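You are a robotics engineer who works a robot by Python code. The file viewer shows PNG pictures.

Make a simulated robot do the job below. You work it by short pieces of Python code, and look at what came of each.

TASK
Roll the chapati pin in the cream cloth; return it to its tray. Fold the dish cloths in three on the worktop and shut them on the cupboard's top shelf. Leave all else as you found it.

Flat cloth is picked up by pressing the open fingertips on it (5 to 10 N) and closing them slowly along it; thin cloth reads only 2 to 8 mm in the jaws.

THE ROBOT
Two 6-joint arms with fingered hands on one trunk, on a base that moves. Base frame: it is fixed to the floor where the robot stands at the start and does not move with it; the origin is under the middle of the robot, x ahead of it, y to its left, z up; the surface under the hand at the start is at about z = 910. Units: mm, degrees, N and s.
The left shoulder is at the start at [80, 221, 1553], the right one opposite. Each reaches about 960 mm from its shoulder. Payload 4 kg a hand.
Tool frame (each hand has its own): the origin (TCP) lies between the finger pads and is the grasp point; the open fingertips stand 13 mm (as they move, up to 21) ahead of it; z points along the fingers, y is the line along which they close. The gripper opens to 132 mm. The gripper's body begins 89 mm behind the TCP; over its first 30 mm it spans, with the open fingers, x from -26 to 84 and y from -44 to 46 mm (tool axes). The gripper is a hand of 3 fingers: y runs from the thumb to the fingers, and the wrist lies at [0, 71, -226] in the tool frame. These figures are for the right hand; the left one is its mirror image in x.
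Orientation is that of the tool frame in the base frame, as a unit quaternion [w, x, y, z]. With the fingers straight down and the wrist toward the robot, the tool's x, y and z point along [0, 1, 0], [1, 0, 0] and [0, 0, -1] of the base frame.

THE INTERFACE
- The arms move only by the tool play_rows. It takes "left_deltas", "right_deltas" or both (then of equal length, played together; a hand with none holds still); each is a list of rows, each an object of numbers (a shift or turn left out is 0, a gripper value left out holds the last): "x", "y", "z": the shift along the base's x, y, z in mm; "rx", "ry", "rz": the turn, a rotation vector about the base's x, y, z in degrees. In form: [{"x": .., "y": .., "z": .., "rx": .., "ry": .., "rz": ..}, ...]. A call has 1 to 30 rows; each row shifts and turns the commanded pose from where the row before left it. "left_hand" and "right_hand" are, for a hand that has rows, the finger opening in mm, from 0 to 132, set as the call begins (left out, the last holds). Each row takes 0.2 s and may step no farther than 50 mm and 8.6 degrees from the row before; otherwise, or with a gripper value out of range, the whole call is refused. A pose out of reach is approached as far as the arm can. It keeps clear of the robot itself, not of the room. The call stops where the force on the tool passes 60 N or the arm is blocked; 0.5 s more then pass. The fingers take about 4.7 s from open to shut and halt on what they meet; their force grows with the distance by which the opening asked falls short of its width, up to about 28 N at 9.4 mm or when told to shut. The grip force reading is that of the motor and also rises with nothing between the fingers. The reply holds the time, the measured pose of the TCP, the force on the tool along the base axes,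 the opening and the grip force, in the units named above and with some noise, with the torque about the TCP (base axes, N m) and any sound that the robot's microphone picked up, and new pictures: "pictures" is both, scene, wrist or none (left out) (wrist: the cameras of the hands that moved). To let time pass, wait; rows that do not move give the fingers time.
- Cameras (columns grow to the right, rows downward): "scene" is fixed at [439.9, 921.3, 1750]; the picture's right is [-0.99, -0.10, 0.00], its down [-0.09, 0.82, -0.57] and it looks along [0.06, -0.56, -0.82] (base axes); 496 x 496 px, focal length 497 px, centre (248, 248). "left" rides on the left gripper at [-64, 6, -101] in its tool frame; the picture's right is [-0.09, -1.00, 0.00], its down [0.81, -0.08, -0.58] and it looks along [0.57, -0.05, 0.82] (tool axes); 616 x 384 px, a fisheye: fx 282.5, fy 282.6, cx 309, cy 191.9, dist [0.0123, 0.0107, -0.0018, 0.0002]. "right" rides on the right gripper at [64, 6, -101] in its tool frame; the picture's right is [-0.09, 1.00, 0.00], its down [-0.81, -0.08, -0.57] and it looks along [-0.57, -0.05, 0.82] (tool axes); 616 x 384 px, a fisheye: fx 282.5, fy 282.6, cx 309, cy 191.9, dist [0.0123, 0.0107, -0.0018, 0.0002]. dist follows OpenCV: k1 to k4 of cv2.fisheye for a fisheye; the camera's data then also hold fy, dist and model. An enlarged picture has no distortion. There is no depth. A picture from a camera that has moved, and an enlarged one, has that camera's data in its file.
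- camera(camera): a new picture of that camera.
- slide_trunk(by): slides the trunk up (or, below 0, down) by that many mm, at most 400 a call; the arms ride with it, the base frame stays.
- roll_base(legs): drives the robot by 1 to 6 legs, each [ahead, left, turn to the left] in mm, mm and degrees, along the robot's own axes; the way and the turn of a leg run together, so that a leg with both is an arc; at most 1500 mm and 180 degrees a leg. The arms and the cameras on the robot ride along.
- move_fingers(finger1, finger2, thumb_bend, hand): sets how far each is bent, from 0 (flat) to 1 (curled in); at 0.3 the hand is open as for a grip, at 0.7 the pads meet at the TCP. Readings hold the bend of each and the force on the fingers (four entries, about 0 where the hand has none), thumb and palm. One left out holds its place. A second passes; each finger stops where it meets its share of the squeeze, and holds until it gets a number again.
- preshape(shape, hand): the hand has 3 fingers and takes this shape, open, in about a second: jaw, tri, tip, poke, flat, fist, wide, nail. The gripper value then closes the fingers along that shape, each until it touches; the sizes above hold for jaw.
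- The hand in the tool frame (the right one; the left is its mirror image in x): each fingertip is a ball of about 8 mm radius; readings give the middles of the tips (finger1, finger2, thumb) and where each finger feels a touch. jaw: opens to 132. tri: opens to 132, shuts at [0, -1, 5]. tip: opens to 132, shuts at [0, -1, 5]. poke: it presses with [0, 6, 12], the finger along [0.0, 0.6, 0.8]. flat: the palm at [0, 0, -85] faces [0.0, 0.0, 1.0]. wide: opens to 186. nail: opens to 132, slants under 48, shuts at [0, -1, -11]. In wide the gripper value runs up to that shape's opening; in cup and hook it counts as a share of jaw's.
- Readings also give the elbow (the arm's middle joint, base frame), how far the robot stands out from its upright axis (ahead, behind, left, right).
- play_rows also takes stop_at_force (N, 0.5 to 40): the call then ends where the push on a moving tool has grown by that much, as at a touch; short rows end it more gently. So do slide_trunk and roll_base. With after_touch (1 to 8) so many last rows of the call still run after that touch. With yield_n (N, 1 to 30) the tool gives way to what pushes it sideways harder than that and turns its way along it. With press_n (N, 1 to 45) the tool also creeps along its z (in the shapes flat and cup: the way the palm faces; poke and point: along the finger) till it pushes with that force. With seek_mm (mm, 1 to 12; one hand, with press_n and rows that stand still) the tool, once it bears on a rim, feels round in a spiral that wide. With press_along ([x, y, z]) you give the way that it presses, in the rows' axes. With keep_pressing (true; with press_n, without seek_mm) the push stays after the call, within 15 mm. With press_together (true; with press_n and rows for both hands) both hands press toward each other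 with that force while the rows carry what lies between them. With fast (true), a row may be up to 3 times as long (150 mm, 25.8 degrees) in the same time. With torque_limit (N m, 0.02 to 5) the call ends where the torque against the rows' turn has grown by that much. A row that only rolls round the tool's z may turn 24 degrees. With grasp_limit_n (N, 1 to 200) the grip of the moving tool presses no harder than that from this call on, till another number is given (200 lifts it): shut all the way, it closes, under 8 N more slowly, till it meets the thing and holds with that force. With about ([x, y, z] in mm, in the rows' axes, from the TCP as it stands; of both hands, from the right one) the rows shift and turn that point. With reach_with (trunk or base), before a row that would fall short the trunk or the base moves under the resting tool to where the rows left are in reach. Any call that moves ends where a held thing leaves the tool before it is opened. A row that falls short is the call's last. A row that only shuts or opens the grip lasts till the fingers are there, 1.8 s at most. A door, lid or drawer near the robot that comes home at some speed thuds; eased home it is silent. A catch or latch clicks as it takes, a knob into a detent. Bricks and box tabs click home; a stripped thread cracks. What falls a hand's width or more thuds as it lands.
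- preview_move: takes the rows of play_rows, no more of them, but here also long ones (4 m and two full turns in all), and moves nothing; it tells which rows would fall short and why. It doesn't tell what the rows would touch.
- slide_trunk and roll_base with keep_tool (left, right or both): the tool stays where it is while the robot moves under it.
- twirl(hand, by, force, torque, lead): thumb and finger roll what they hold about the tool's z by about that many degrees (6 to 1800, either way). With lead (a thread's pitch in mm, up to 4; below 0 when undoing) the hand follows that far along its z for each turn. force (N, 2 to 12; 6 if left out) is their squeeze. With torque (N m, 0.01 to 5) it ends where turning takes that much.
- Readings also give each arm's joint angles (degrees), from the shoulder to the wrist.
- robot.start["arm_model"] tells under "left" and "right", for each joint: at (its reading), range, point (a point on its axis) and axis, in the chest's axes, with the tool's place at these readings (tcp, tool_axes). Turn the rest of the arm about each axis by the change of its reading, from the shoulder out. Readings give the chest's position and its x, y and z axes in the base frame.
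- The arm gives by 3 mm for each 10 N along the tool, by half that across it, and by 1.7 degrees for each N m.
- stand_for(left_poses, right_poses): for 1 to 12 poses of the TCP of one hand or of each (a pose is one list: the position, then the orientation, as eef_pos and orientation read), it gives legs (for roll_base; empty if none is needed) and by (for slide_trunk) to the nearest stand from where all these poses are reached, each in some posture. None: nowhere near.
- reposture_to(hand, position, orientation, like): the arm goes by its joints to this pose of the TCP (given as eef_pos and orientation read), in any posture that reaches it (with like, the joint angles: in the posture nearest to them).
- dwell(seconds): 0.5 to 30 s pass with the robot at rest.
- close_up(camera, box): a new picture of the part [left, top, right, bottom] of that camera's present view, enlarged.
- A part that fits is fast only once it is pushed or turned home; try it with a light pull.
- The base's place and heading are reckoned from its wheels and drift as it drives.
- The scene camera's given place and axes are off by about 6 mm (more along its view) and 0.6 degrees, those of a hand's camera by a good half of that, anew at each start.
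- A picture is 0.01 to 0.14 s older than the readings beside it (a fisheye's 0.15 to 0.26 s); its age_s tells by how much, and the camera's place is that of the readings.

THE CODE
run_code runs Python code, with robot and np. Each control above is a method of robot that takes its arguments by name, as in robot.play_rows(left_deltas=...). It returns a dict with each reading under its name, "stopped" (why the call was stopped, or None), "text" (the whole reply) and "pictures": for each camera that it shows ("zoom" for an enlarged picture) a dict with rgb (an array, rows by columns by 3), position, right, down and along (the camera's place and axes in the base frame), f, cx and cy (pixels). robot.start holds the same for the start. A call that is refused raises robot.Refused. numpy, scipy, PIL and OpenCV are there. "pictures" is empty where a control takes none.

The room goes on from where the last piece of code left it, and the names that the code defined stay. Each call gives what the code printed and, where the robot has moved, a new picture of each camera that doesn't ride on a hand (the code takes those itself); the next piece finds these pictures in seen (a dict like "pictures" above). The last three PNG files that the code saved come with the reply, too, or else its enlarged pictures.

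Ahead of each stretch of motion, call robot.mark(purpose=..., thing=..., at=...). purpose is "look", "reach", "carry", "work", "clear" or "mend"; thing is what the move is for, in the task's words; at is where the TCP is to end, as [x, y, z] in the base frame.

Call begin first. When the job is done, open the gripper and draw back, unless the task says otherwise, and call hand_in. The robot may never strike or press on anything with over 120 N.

Request:
begin()

```text
The code runs in /workdir/runs/start0.
time: 0.0
left_eef_pos: [252.7, 741.0, 1022.9]
left_orientation: [0.001, 0.707, 0.707, -0.001]
left_wrist_force: [0.0, 0.0, 0.0]
left_wrist_torque: [0.0, 0.0, 0.0]
left_grip_width: 131.9
left_gripper_force: 0.1
left_shape: jaw
left_bend: [0.3, 0.3, 0.3]
left_finger forces: [0.0, 0.1, 0.1, 0.1, 0.0, 0.0]
left_fingertips: [[-11.8, 73.6, 5.4], [12.2, 74.1, 5.0], [0.1, -75.1, 3.8]]
left_joint angles: [65.2, 31.3, 0.0, 64.8, -38.4, -110.4, -74.3]
left_elbow: [175.0, 427.0, 1253.0]
right_eef_pos: [657.6, -120.5, 1024.0]
right_orientation: [0.0, 0.707, 0.707, -0.001]
right_wrist_force: [0.0, 0.0, 0.0]
right_wrist_torque: [0.0, 0.0, 0.0]
right_grip_width: 131.9
right_gripper_force: 0.2
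right_shape: jaw
right_bend: [0.3, 0.3, 0.3]
right_finger forces: [0.1, 0.0, 0.0, 0.1, 0.0, 0.0]
right_fingertips: [[11.7, 74.1, 5.3], [-11.6, 73.6, 4.6], [0.3, -74.9, 4.1]]
right_joint angles: [-8.7, 55.1, 0.0, 21.0, 6.2, -115.6, 9.4]
right_elbow: [406.0, -171.0, 1370.0]
trunk travel left (down, up): [-806.0, 34.0]
robot x, y, heading: [2.5, 2.0, -0.1]
stands out: [790.0, 290.0, 790.0, 300.0]
chest position: [4.4, 2.6, 1553.2]
chest axes: [[1.0, 0.0, -0.0028], [0.0, 1.0, -0.0017], [0.0028, 0.0017, 1.0]]
at 0 s; pictures: scene
```

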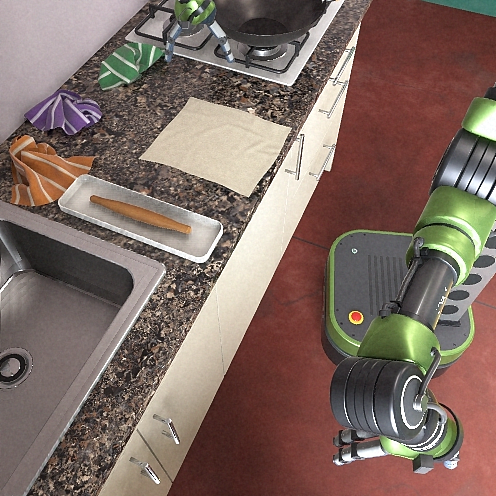

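```python
from PIL import Image
import json
print(robot.start.keys())
print({k:v for k,v in robot.start.items() if k not in('pictures','text')})
def save(p,name,scale=1):
    im=Image.fromarray(p['rgb'].astype(np.uint8))
    if scale!=1: im=im.resize((int(im.width*scale),int(im.height*scale)),Image.LANCZOS)
    im.save(name)
P={}
for c in ['scene','left','right']:
    r=robot.camera(camera=c)
    p=r['pictures'][c]; P[c]=p
    print(c,{k:v for k,v in p.items() if k!='rgb'})
    save(p,c+'.png',2)
```

```text
dict_keys(['stopped', 'text', 'time', 'left_eef_pos', 'left_orientation', 'left_wrist_force', 'left_wrist_torque', 'left_grip_width', 'left_gripper_force', 'left_shape', 'left_bend', 'left_finger forces', 'left_fingertips', 'left_joint angles', 'left_elbow', 'right_eef_pos', 'right_orientation', 'right_wrist_force', 'right_wrist_torque', 'right_grip_width', 'right_gripper_force', 'right_shape', 'right_bend', 'right_finger forces', 'right_fingertips', 'right_joint angles', 'right_elbow', 'trunk travel left (down, up)', 'robot x, y, heading', 'stands out', 'chest position', 'chest axes', 'pictures', 'arm_model'])
{'stopped': None, 'time': 0.0, 'left_eef_pos': [252.7, 741.0, 1022.9], 'left_orientation': [0.001, 0.707, 0.707, -0.001], 'left_wrist_force': [0.0, 0.0, 0.0], 'left_wrist_torque': [0.0, 0.0, 0.0], 'left_grip_width': 131.9, 'left_gripper_force': 0.1, 'left_shape': 'jaw', 'left_bend': [0.3, 0.3, 0.3], 'left_finger forces': [0.0, 0.1, 0.1, 0.1, 0.0, 0.0], 'left_fingertips': [[-11.8, 73.6, 5.4], [12.2, 74.1, 5.0], [0.1, -75.1, 3.8]], 'left_joint angles': [65.2, 31.3, 0.0, 64.8, -38.4, -110.4, -74.3], 'left_elbow': [175.0, 427.0, 1253.0], 'right_eef_pos': [657.6, -120.5, 1024.0], 'right_orientation': [0.0, 0.707, 0.707, -0.001], 'right_wrist_force': [0.0, 0.0, 0.0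], 'right_wrist_torque': [0.0, 0.0, 0.0], 'right_grip_width': 131.9, 'right_gripper_force': 0.2, 'right_shape': 'jaw', 'right_bend': [0.3, 0.3, 0.3], 'right_finger forces': [0.1, 0.0, 0.0, 0.1, 0.0, 0.0], 'right_fingertips': [[11.7, 74.1, 5.3], [-11.6, 73.6, 4.6], [0.3, -74.9, 4.1]], 'right_joint angles': [-8.7, 55.1, 0.0, 21.0, 6.2, -115.6, 9.4], 'right_elbow': [406.0, -171.0, 1370.0], 'trunk travel left (down, up)': [-806.0, 34.0], 'robot x, y, heading': [2.5, 2.0, -0.1], 'stands out': [790.0, 290.0, 790.0, 300.0], 'chest position': [4.4, 2.6, 1553.2], 'chest axes': [[1.0, 0.0, -0.0028], [0.0, 1.0, -0.0017], [0.0028, 0.0017, 1.0]], 'arm_model': {'left': {'at': [65.15, 31.27, 0.0, 64.75, -38.38, -110.37, -74.31], 'range': [[-107.0, 107.0], [-66.0, 124.0], [0.0, 0.0], [2.0, 147.0], [-164.0, 164.0], [-115.0, 115.0], [-172.0, 172.0]], 'point': [[75.3, 218.1, 104.3], [75.6, 218.2, 0.7], [100.4, 271.4, -95.3], [171.8, 424.8, -299.5], [219.3, 527.2, -325.4], [316.4, 737.0, -300.4], [271.7, 737.2, -354.2]], 'axis': [[-0.0028, -0.0017, 1.0], [0.9074, -0.4202, 0.0019], [0.0, 0.0, 0.0], [0.9074, -0.4202, 0.0019], [-0.4176, -0.9023, -0.1076], [0.7405, -0.2692, -0.6158], [0.6391, -0.0017, 0.7692]], 'slides': [False, False, False, False, False, False, False], 'tcp': [246.8, 737.5, -526.4], 'tool_axes': [[0.0001, 1.0, 0.0022], [1.0, -0.0001, 0.0049], [0.0049, 0.0022, -1.0]]}, 'right': {'at': [-8.68, 55.15, 0.0, 21.02, 6.2, -115.6, 9.35], 'range': [[-107.0, 107.0], [-66.0, 124.0], [0.0, 0.0], [2.0, 147.0], [-164.0, 164.0], [-115.0, 115.0], [-172.0, 172.0]], 'point': [[75.3, -223.6, 103.6], [75.6, -223.4, 0.0], [167.0, -209.4, -64.0], [401.7, -173.4, -182.2], [498.0, -158.7, -244.9], [721.4, -124.5, -299.8], [676.6, -124.4, -353.6]], 'axis': [[0.0028, 0.0017, -1.0], [0.1509, -0.9886, -0.0012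], [0.0, 0.0, 0.0], [0.1509, -0.9886, -0.0012], [0.9605, 0.1469, -0.2362], [0.1248, -0.9865, -0.1061], [-0.6392, 0.0019, -0.7691]], 'slides': [False, False, False, False, False, False, False], 'tcp': [651.8, -124.0, -525.8], 'tool_axes': [[0.0002, 1.0, 0.0023], [1.0, -0.0003, 0.0047], [0.0047, 0.0023, -1.0]]}}}
scene {'position': array([ 439.9,  921.3, 1750. ]), 'right': array([-0.9946, -0.1042,  0.    ]), 'down': array([-0.086 ,  0.8201, -0.5657]), 'along': array([ 0.059 , -0.5626, -0.8246]), 'f': 497.0, 'cx': 248.0, 'cy': 248.0, 'age_s': 0.124}
left {'position': array([ 258.9,  676.4, 1123.3]), 'right': array([-0.9957, -0.0922,  0.0013]), 'down': array([-0.0747,  0.8153,  0.5742]), 'along': array([-0.054 ,  0.5716, -0.8187]), 'f': 282.5, 'cx': 309.0, 'cy': 191.9, 'fy': 282.6, 'dist': array([ 0.0123,  0.0107, -0.0018,  0.0002]), 'model': 'fisheye', 'age_s': 0.23}
right {'position': array([ 663.3,  -56.5, 1124.8]), 'right': array([ 0.9957, -0.0932, -0.0013]), 'down': array([-0.0755, -0.8137,  0.5763]), 'along': array([-0.0548, -0.5737, -0.8172]), 'f': 282.5, 'cx': 309.0, 'cy': 191.9, 'fy': 282.6, 'dist': array([ 0.0123,  0.0107, -0.0018,  0.0002]), 'model': 'fisheye', 'age_s': 0.179}
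at 0 s; pictures: scene.png, left.png, right.png
```

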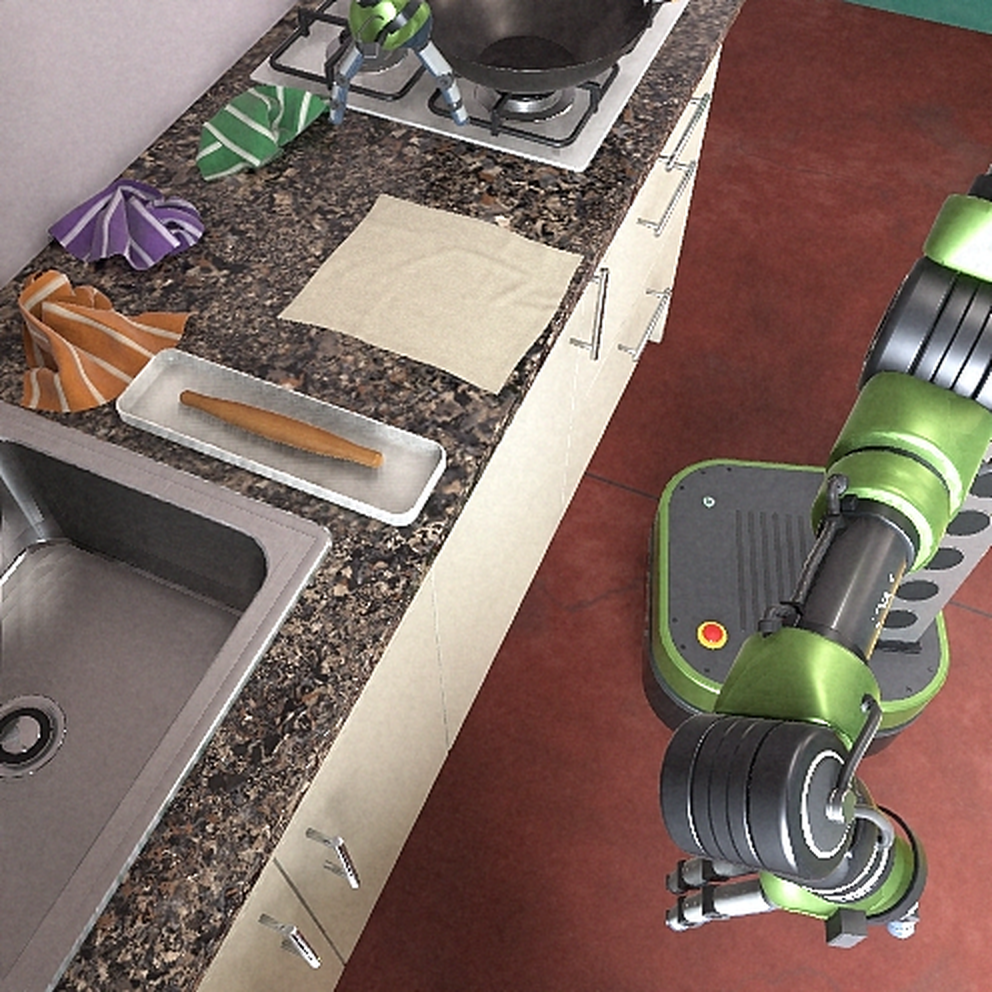

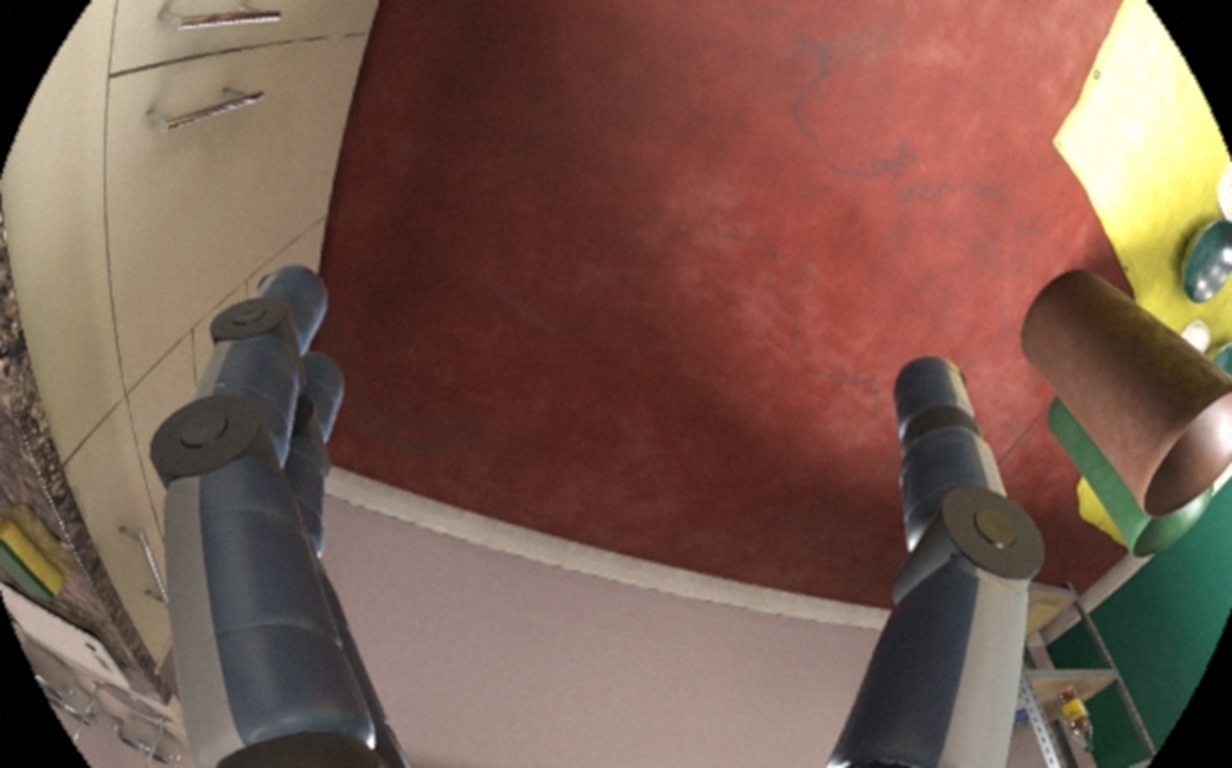

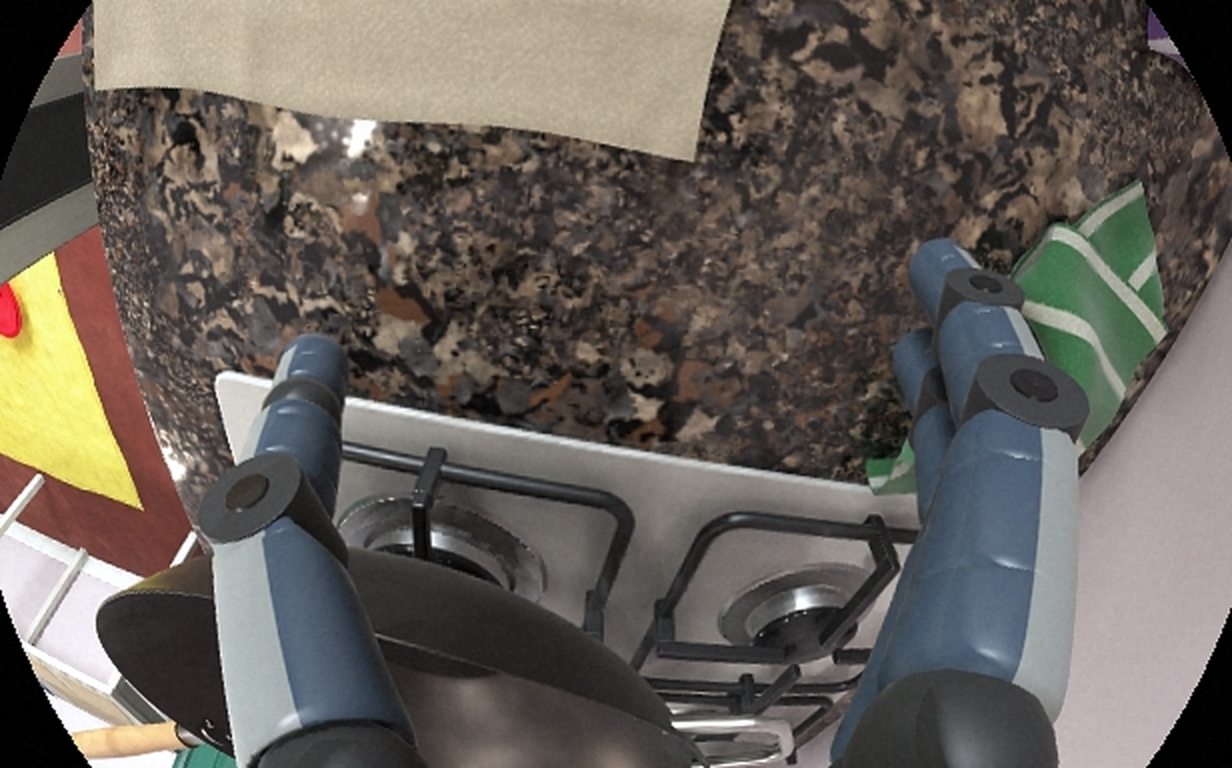

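```python
import cv2
from scipy.spatial.transform import Rotation as Rot
np.set_printoptions(precision=1,suppress=True,linewidth=160)
def ray(p,u,v):
    if p.get('model')=='fisheye':
        K=np.array([[p['f'],0,p['cx']],[0,p['fy'],p['cy']],[0,0,1.]])
        xd=(u-p['cx'])/p['f']; yd=(v-p['cy'])/p['fy']; td=np.hypot(xd,yd); t=td
        k=p['dist']
        for _ in range(20):
            t-= (t*(1+k[0]*t**2+k[1]*t**4+k[2]*t**6+k[3]*t**8)-td)/(1+3*k[0]*t**2+5*k[1]*t**4+7*k[2]*t**6+9*k[3]*t**8)
        s=np.sin(t)/max(td,1e-9)
        d=xd*s*np.array(p['right'])+yd*s*np.array(p['down'])+np.cos(t)*np.array(p['along'])
    else:
        d=(u-p['cx'])/p['f']*np.array(p['right'])+(v-p['cy'])/p['f']*np.array(p['down'])+np.array(p['along'])
    return np.array(p['position'],float),d/np.linalg.norm(d)
def onz(p,u,v,z=910):
    o,d=ray(p,u,v); return o+d*(z-o[2])/d[2]
def proj(p,X):
    X=np.atleast_2d(np.array(X,float))-np.array(p['position'])
    x=X@np.array(p['right']);y=X@np.array(p['down']);z=X@np.array(p['along'])
    if p.get('model')=='fisheye':
        r=np.hypot(x,y);t=np.arctan2(r,z);k=p['dist']
        td=t*(1+k[0]*t**2+k[1]*t**4+k[2]*t**6+k[3]*t**8)
        return np.stack([p['cx']+p['f']*td*x/np.maximum(r,1e-9),p['cy']+p['fy']*td*y/np.maximum(r,1e-9)],-1)
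    return np.stack([p['cx']+p['f']*x/z,p['cy']+p['f']*y/z],-1)
def tri(*obs):
    A=np.zeros((3,3));b=np.zeros(3)
    for p,u,v in obs:
        o,d=ray(p,u,v);M=np.eye(3)-np.outer(d,d);A+=M;b+=M@o
    X=np.linalg.solve(A,b)
    err=[np.linalg.norm(np.cross(X-ray(p,u,v)[0],ray(p,u,v)[1])) for p,u,v in obs]
    return X,np.round(err,1)
def ortho(ps,x0,x1,y0,y1,z=910,s=1.0,grid=50,name=None):
    # top view: picture up = +x, picture left = +y
    if isinstance(ps,dict): ps=[ps]
    H=int((x1-x0)*s);W=int((y1-y0)*s)
    xs=x1-(np.arange(H)+.5)/s; ys=y1-(np.arange(W)+.5)/s
    Y,X=np.meshgrid(ys,xs)
    pts=np.stack([X.ravel(),Y.ravel(),np.full(X.size,z)],-1)
    out=np.zeros((H,W,3),np.uint8)
    for p in ps:
        uv=proj(p,pts).reshape(H,W,2).astype(np.float32)
        im=cv2.remap(p['rgb'].astype(np.uint8),uv[...,0],uv[...,1],cv2.INTER_CUBIC)
        h,w=p['rgb'].shape[:2]
        m=(uv[...,0]>=0)&(uv[...,0]<=w-1)&(uv[...,1]>=0)&(uv[...,1]<=h-1)
        out[m]=im[m]
    if grid:
        ov=out.copy()
        for x in range(int(np.ceil(x0/grid))*grid,int(x1)+1,grid):
            r=int((x1-x)*s);cv2.line(ov,(0,r),(W,r),(0,255,255),1)
        for y in range(int(np.ceil(y0/grid))*grid,int(y1)+1,grid):
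            c=int((y1-y)*s);cv2.line(ov,(c,0),(c,H),(0,255,255),1)
        out=cv2.addWeighted(out,.75,ov,.25,0)
        for x in range(int(np.ceil(x0/grid))*grid,int(x1)+1,grid):
            r=int((x1-x)*s);cv2.putText(out,str(x),(2,r-2),0,.42,(255,255,0),1,cv2.LINE_AA)
        for y in range(int(np.ceil(y0/grid))*grid,int(y1)+1,grid):
            c=int((y1-y)*s);cv2.putText(out,str(y),(c+2,12),0,.42,(255,255,0),1,cv2.LINE_AA)
    if name: Image.fromarray(out).save(name)
    return out
def zoom(box,cam='scene'):
    return robot.close_up(camera=cam,box=list(box))['pictures']['zoom']
z=zoom([0,0,248,248]); print({k:v for k,v in z.items() if k!='rgb'},z['rgb'].shape)
save(z,'z1.png',1)
z2=zoom([130,40,378,288]); save(z2,'z2.png',1)
ortho([P['scene'],z2,z],250,1150,-450,900,s=1.0,name='o.png')
```

```text
{'position': array([ 439.9,  921.3, 1750. ]), 'right': array([-1. , -0.1,  0. ]), 'down': array([-0.1,  0.8, -0.6]), 'along': array([ 0.1, -0.6, -0.8]), 'f': 994.0, 'cx': 496.0, 'cy': 496.0, 'age_s': 0.124} (496, 496, 3)
at 0 s; pictures: z1.png, z2.png, o.png
```

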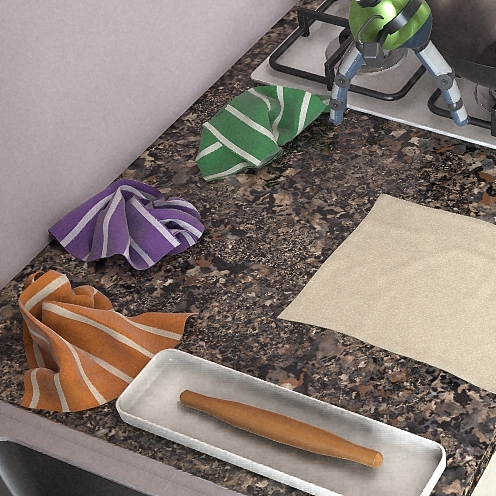

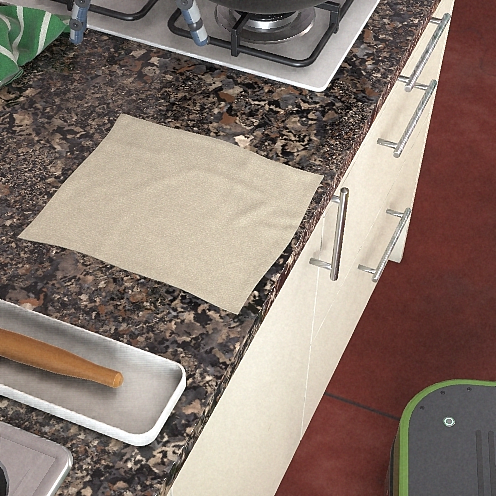

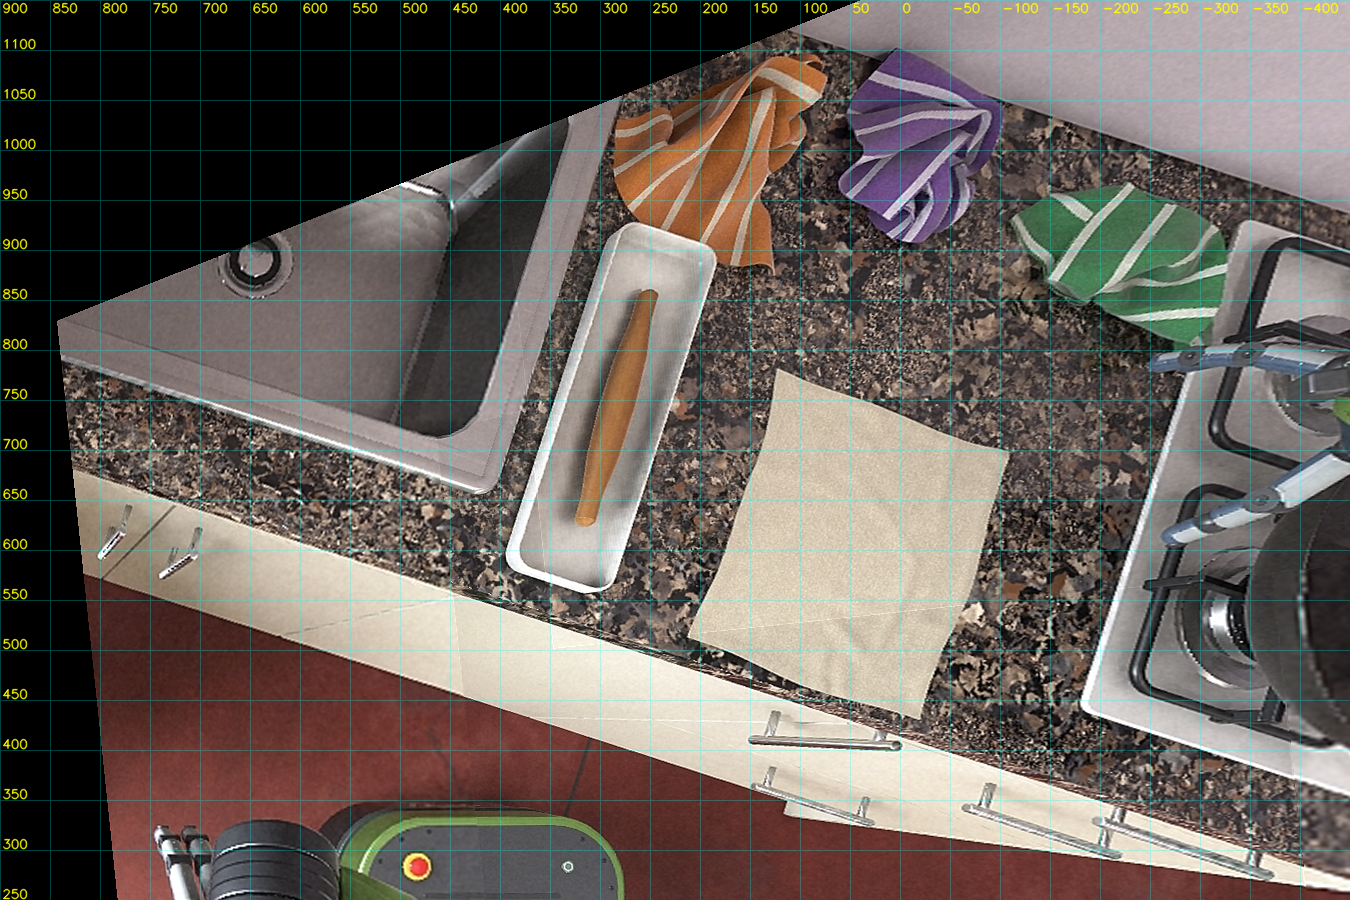

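```python
def zbig(box,name=None,cam='scene',s=2):
    z=zoom(box,cam)
    if name: save(z,name,s)
    return z
za=zbig([0,115,110,225],'za.png')
zb=zbig([15,65,115,165],'zb.png')
zc=zbig([85,20,175,110],'zc.png')
```

```text
at 0 s; pictures: za.png, zb.png, zc.png
```

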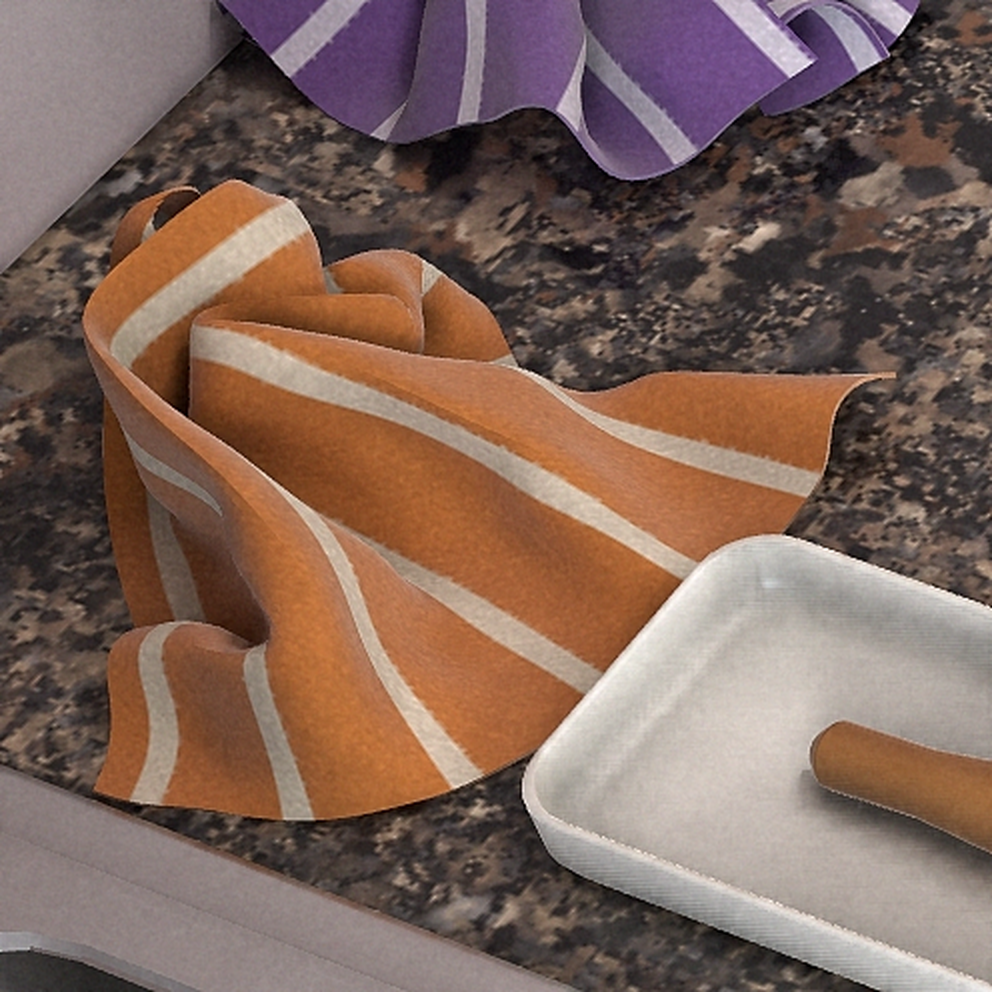

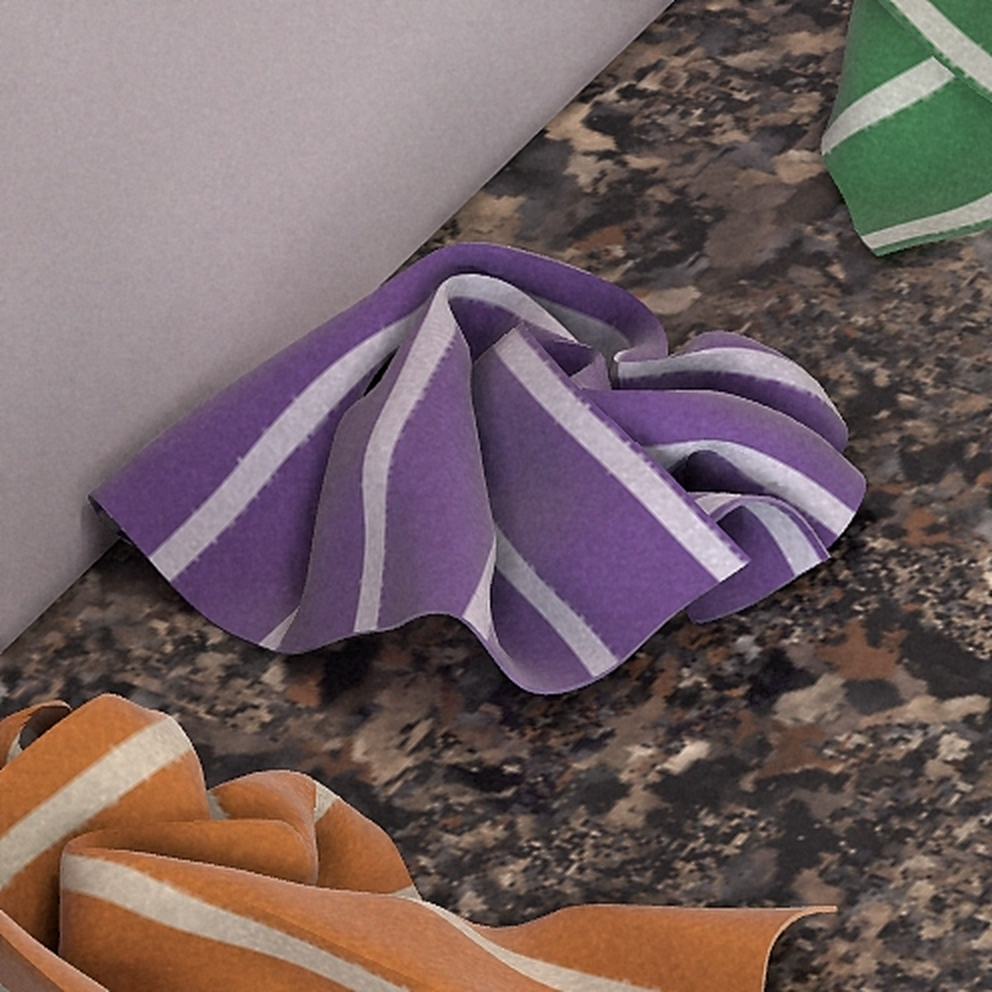

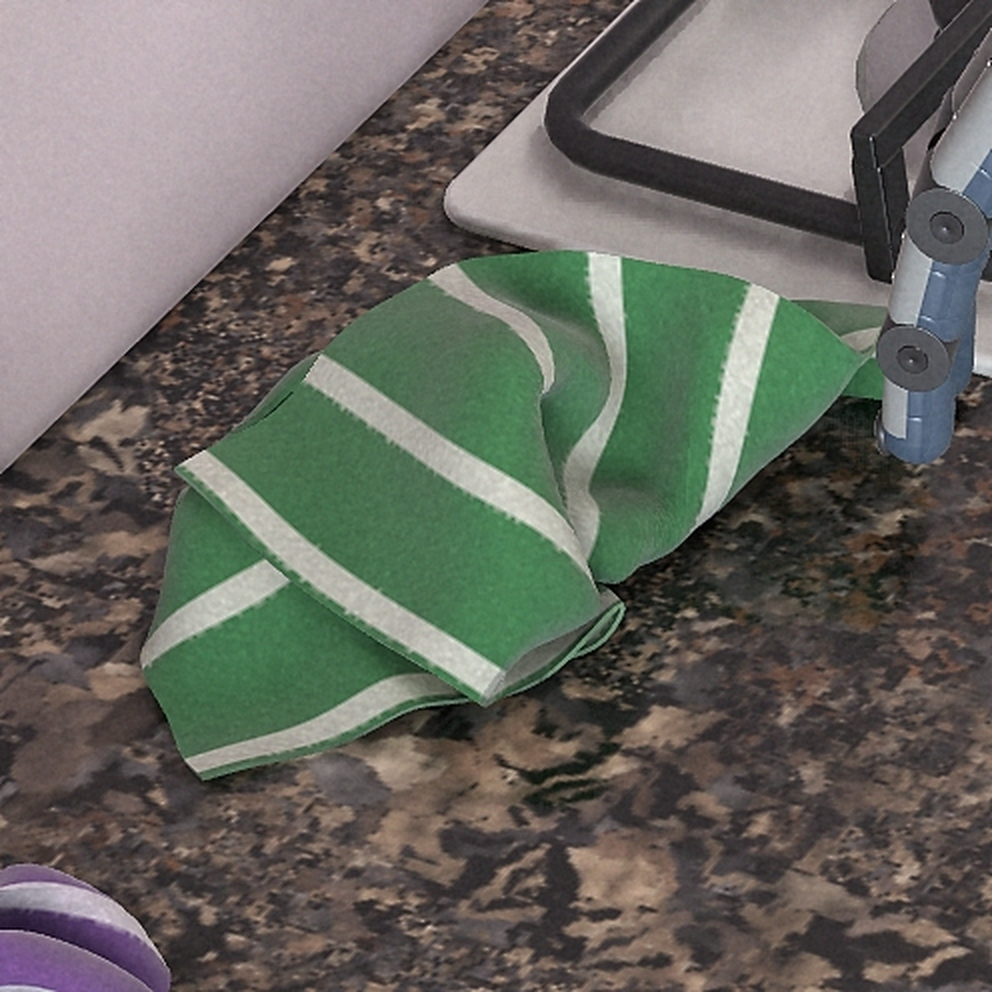

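```python
zd=zbig([55,135,230,310],'zd.png')
ze=zbig([250,20,400,200],'ze.png')
zf=zbig([180,140,400,400],'zf.png')
print(ze['rgb'].shape,zf['rgb'].shape)
```

```text
(496, 496, 3) (496, 496, 3)
at 0 s; pictures: zd.png, ze.png, zf.png
```

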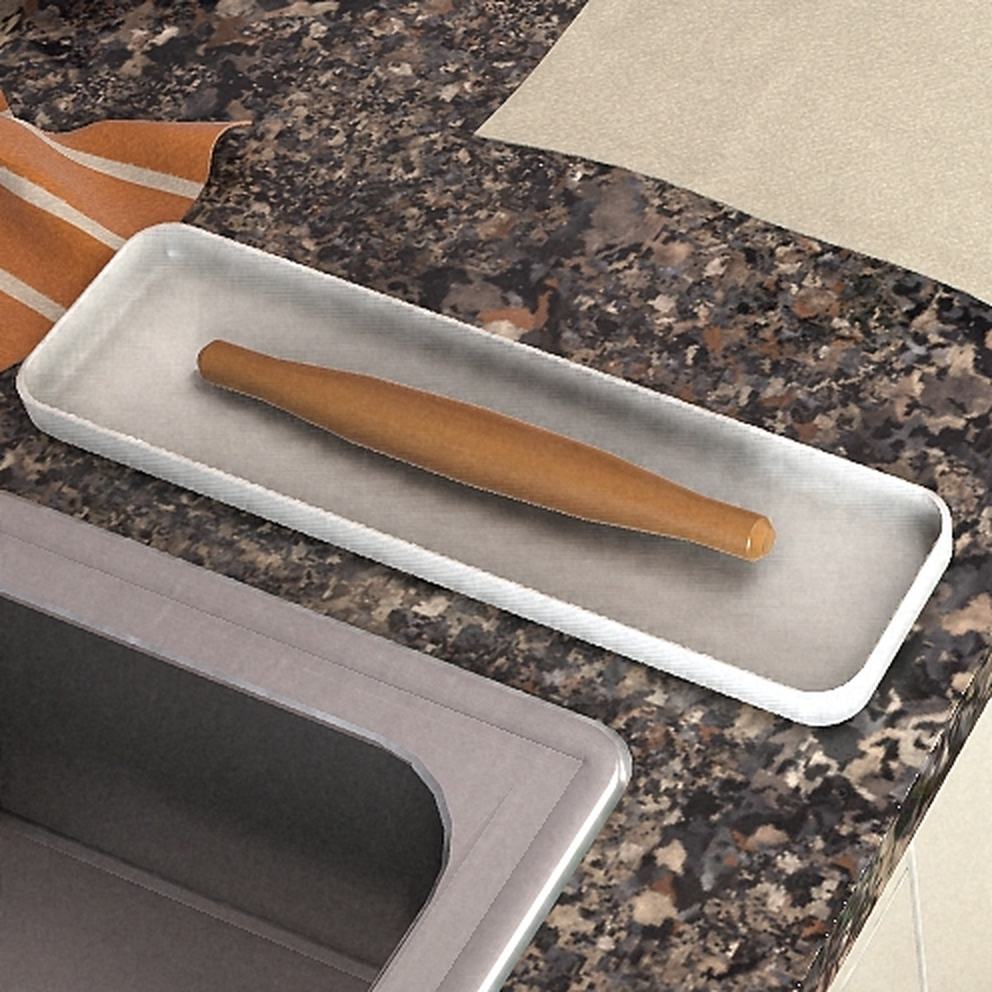

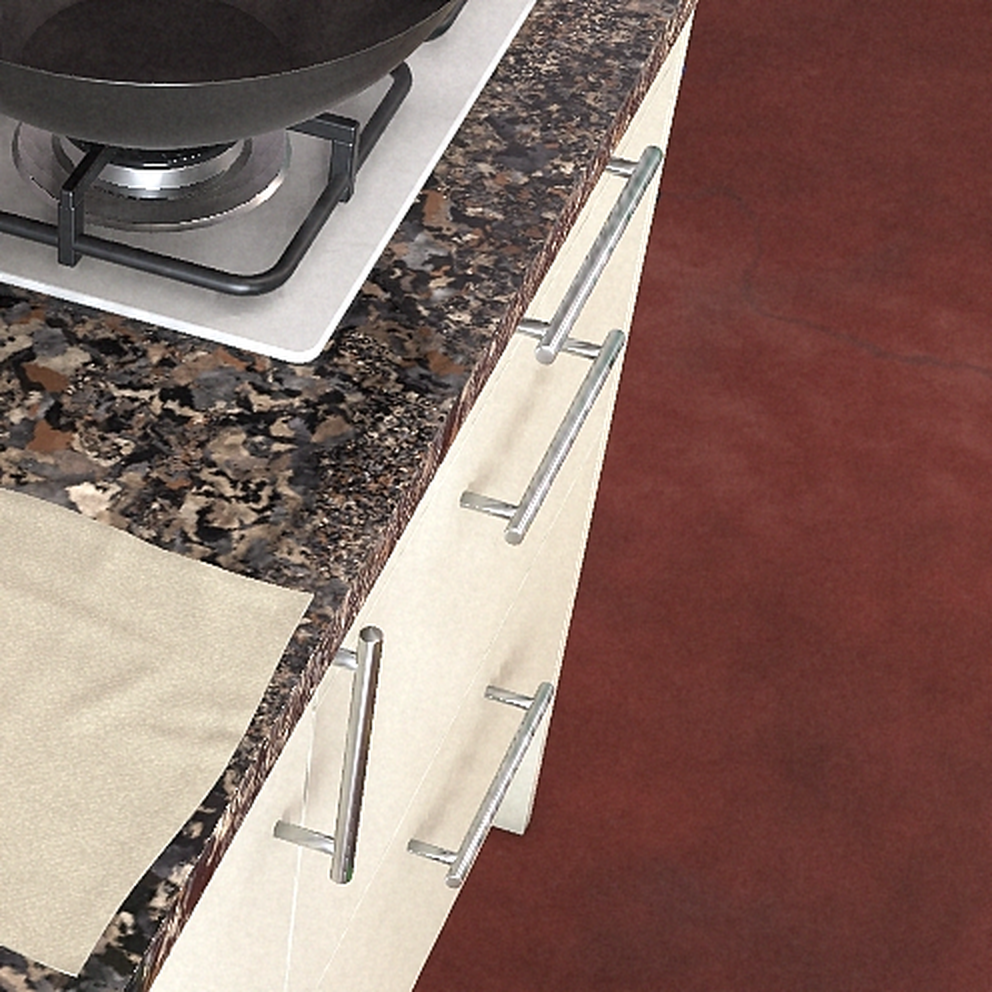

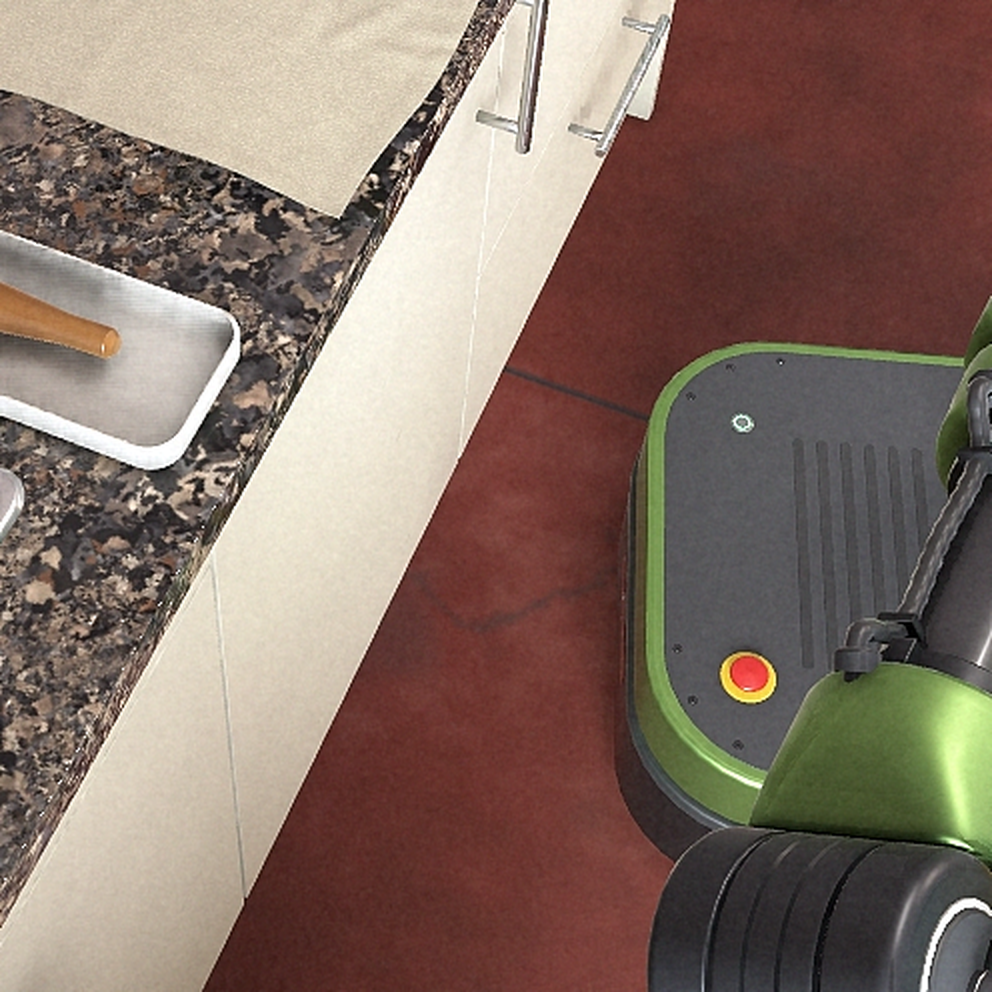

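```python
S=P['scene']
# wall/worktop line from zb (2x saved) and front edge
w1=onz(zb,0/2,645/2); w2=onz(zb,672/2,0/2); w3=onz(zc,0,470/2); w4=onz(zc,488/2,0)
print(w1,w2,w3,w4, np.degrees(np.arctan2(*(w1-w4)[:2])))
h1=onz(ze,0,275/2,916); h2=onz(ze,295/2,357/2,916); h3=onz(ze,325/2,345/2,916);h4=onz(ze,533/2,0,916)
print(np.degrees(np.arctan2(*(h3-h4)[:2])))
f1=onz(S,50/2,990/2); f2=onz(S,205/2,985/2); f3=onz(ze,680/2,0)
print(f2,f3,np.degrees(np.arctan2(*(f2-f3)[:2])))
```

```text
[1103.9   59.2  910. ] [1014.2 -209.9  910. ] [1011.1 -220.8  910. ] [ 939.4 -437.2  910. ] 18.33357965310191
17.571840265039427
[674.4 823.3 910. ] [ 257.8 -508.7  910. ] 17.364559241717725
at 0 s; pictures: none, as the robot has not moved
```

```python
TH=-18.0
RC=Rot.from_euler('z',TH,degrees=True).as_matrix()
def B(p): return RC@np.array(p,float)      # counter -> base
def C(p): return RC.T@np.array(p,float)    # base -> counter
def cam(p):
    q=dict(p)
    for k in('position','right','down','along'): q[k]=C(p[k])
    return q
def onplane(p,u,v,ax,val):
    o,d=ray(p,u,v); return o+d*(val-o[ax])/d[ax]
Sc=cam(S)
print([C(a) for a in (w1,w4,f2,f3)])
ortho([Sc,cam(z2),cam(z)],330,1080,-250,750,s=1.3,name='o.png')
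def front(ps,u,v0,v1,z0,z1,s=1.0,grid=50,name=None):
    if isinstance(ps,dict): ps=[ps]
    H=int((z1-z0)*s);W=int((v1-v0)*s)
    zs=z1-(np.arange(H)+.5)/s; ys=v1-(np.arange(W)+.5)/s
    Y,Z=np.meshgrid(ys,zs)
    pts=np.stack([np.full(Y.size,u),Y.ravel(),Z.ravel()],-1)
    out=np.zeros((H,W,3),np.uint8)
    for p in ps:
        uv=proj(p,pts).reshape(H,W,2).astype(np.float32)
        im=cv2.remap(p['rgb'].astype(np.uint8),uv[...,0],uv[...,1],cv2.INTER_CUBIC)
        h,w=p['rgb'].shape[:2]
        m=(uv[...,0]>=0)&(uv[...,0]<=w-1)&(uv[...,1]>=0)&(uv[...,1]<=h-1)
        out[m]=im[m]
    if grid:
        ov=out.copy()
        for x in range(int(np.ceil(z0/grid))*grid,int(z1)+1,grid):
            r=int((z1-x)*s);cv2.line(ov,(0,r),(W,r),(0,100,255),1)
        for y in range(int(np.ceil(v0/grid))*grid,int(v1)+1,grid):
            c=int((v1-y)*s);cv2.line(ov,(c,0),(c,H),(0,100,255),1)
        out=cv2.addWeighted(out,.75,ov,.25,0)
        for x in range(int(np.ceil(z0/grid))*grid,int(z1)+1,grid):
            r=int((z1-x)*s);cv2.putText(out,str(x),(2,r-2),0,.42,(255,0,0),1,cv2.LINE_AA)
        for y in range(int(np.ceil(v0/grid))*grid,int(v1)+1,grid):
            c=int((v1-y)*s);cv2.putText(out,str(y),(c+2,12),0,.42,(255,0,0),1,cv2.LINE_AA)
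    if name: Image.fromarray(out).save(name)
    return out
front([Sc,cam(zf),cam(ze)],405,-500,1100,0,950,s=0.9,grid=100,name='f.png')
print(Sc['position'])
for (u,v) in [(0,0),(100,0),(0,100)]: print(onplane(Sc,u,v,0,1030))
```

```text
[array([1031.6,  397.5,  910. ]), array([1028.6, -125.5,  910. ]), array([387. , 991.4, 910. ]), array([ 402.4, -404.2,  910. ])]
[ 133.7 1012.1 1750. ]
[1030.   287.3 1180.3]
[1030.   -21.3 1023.8]
[1030.   398.  1001.5]
at 0 s; pictures: o.png, f.png
```

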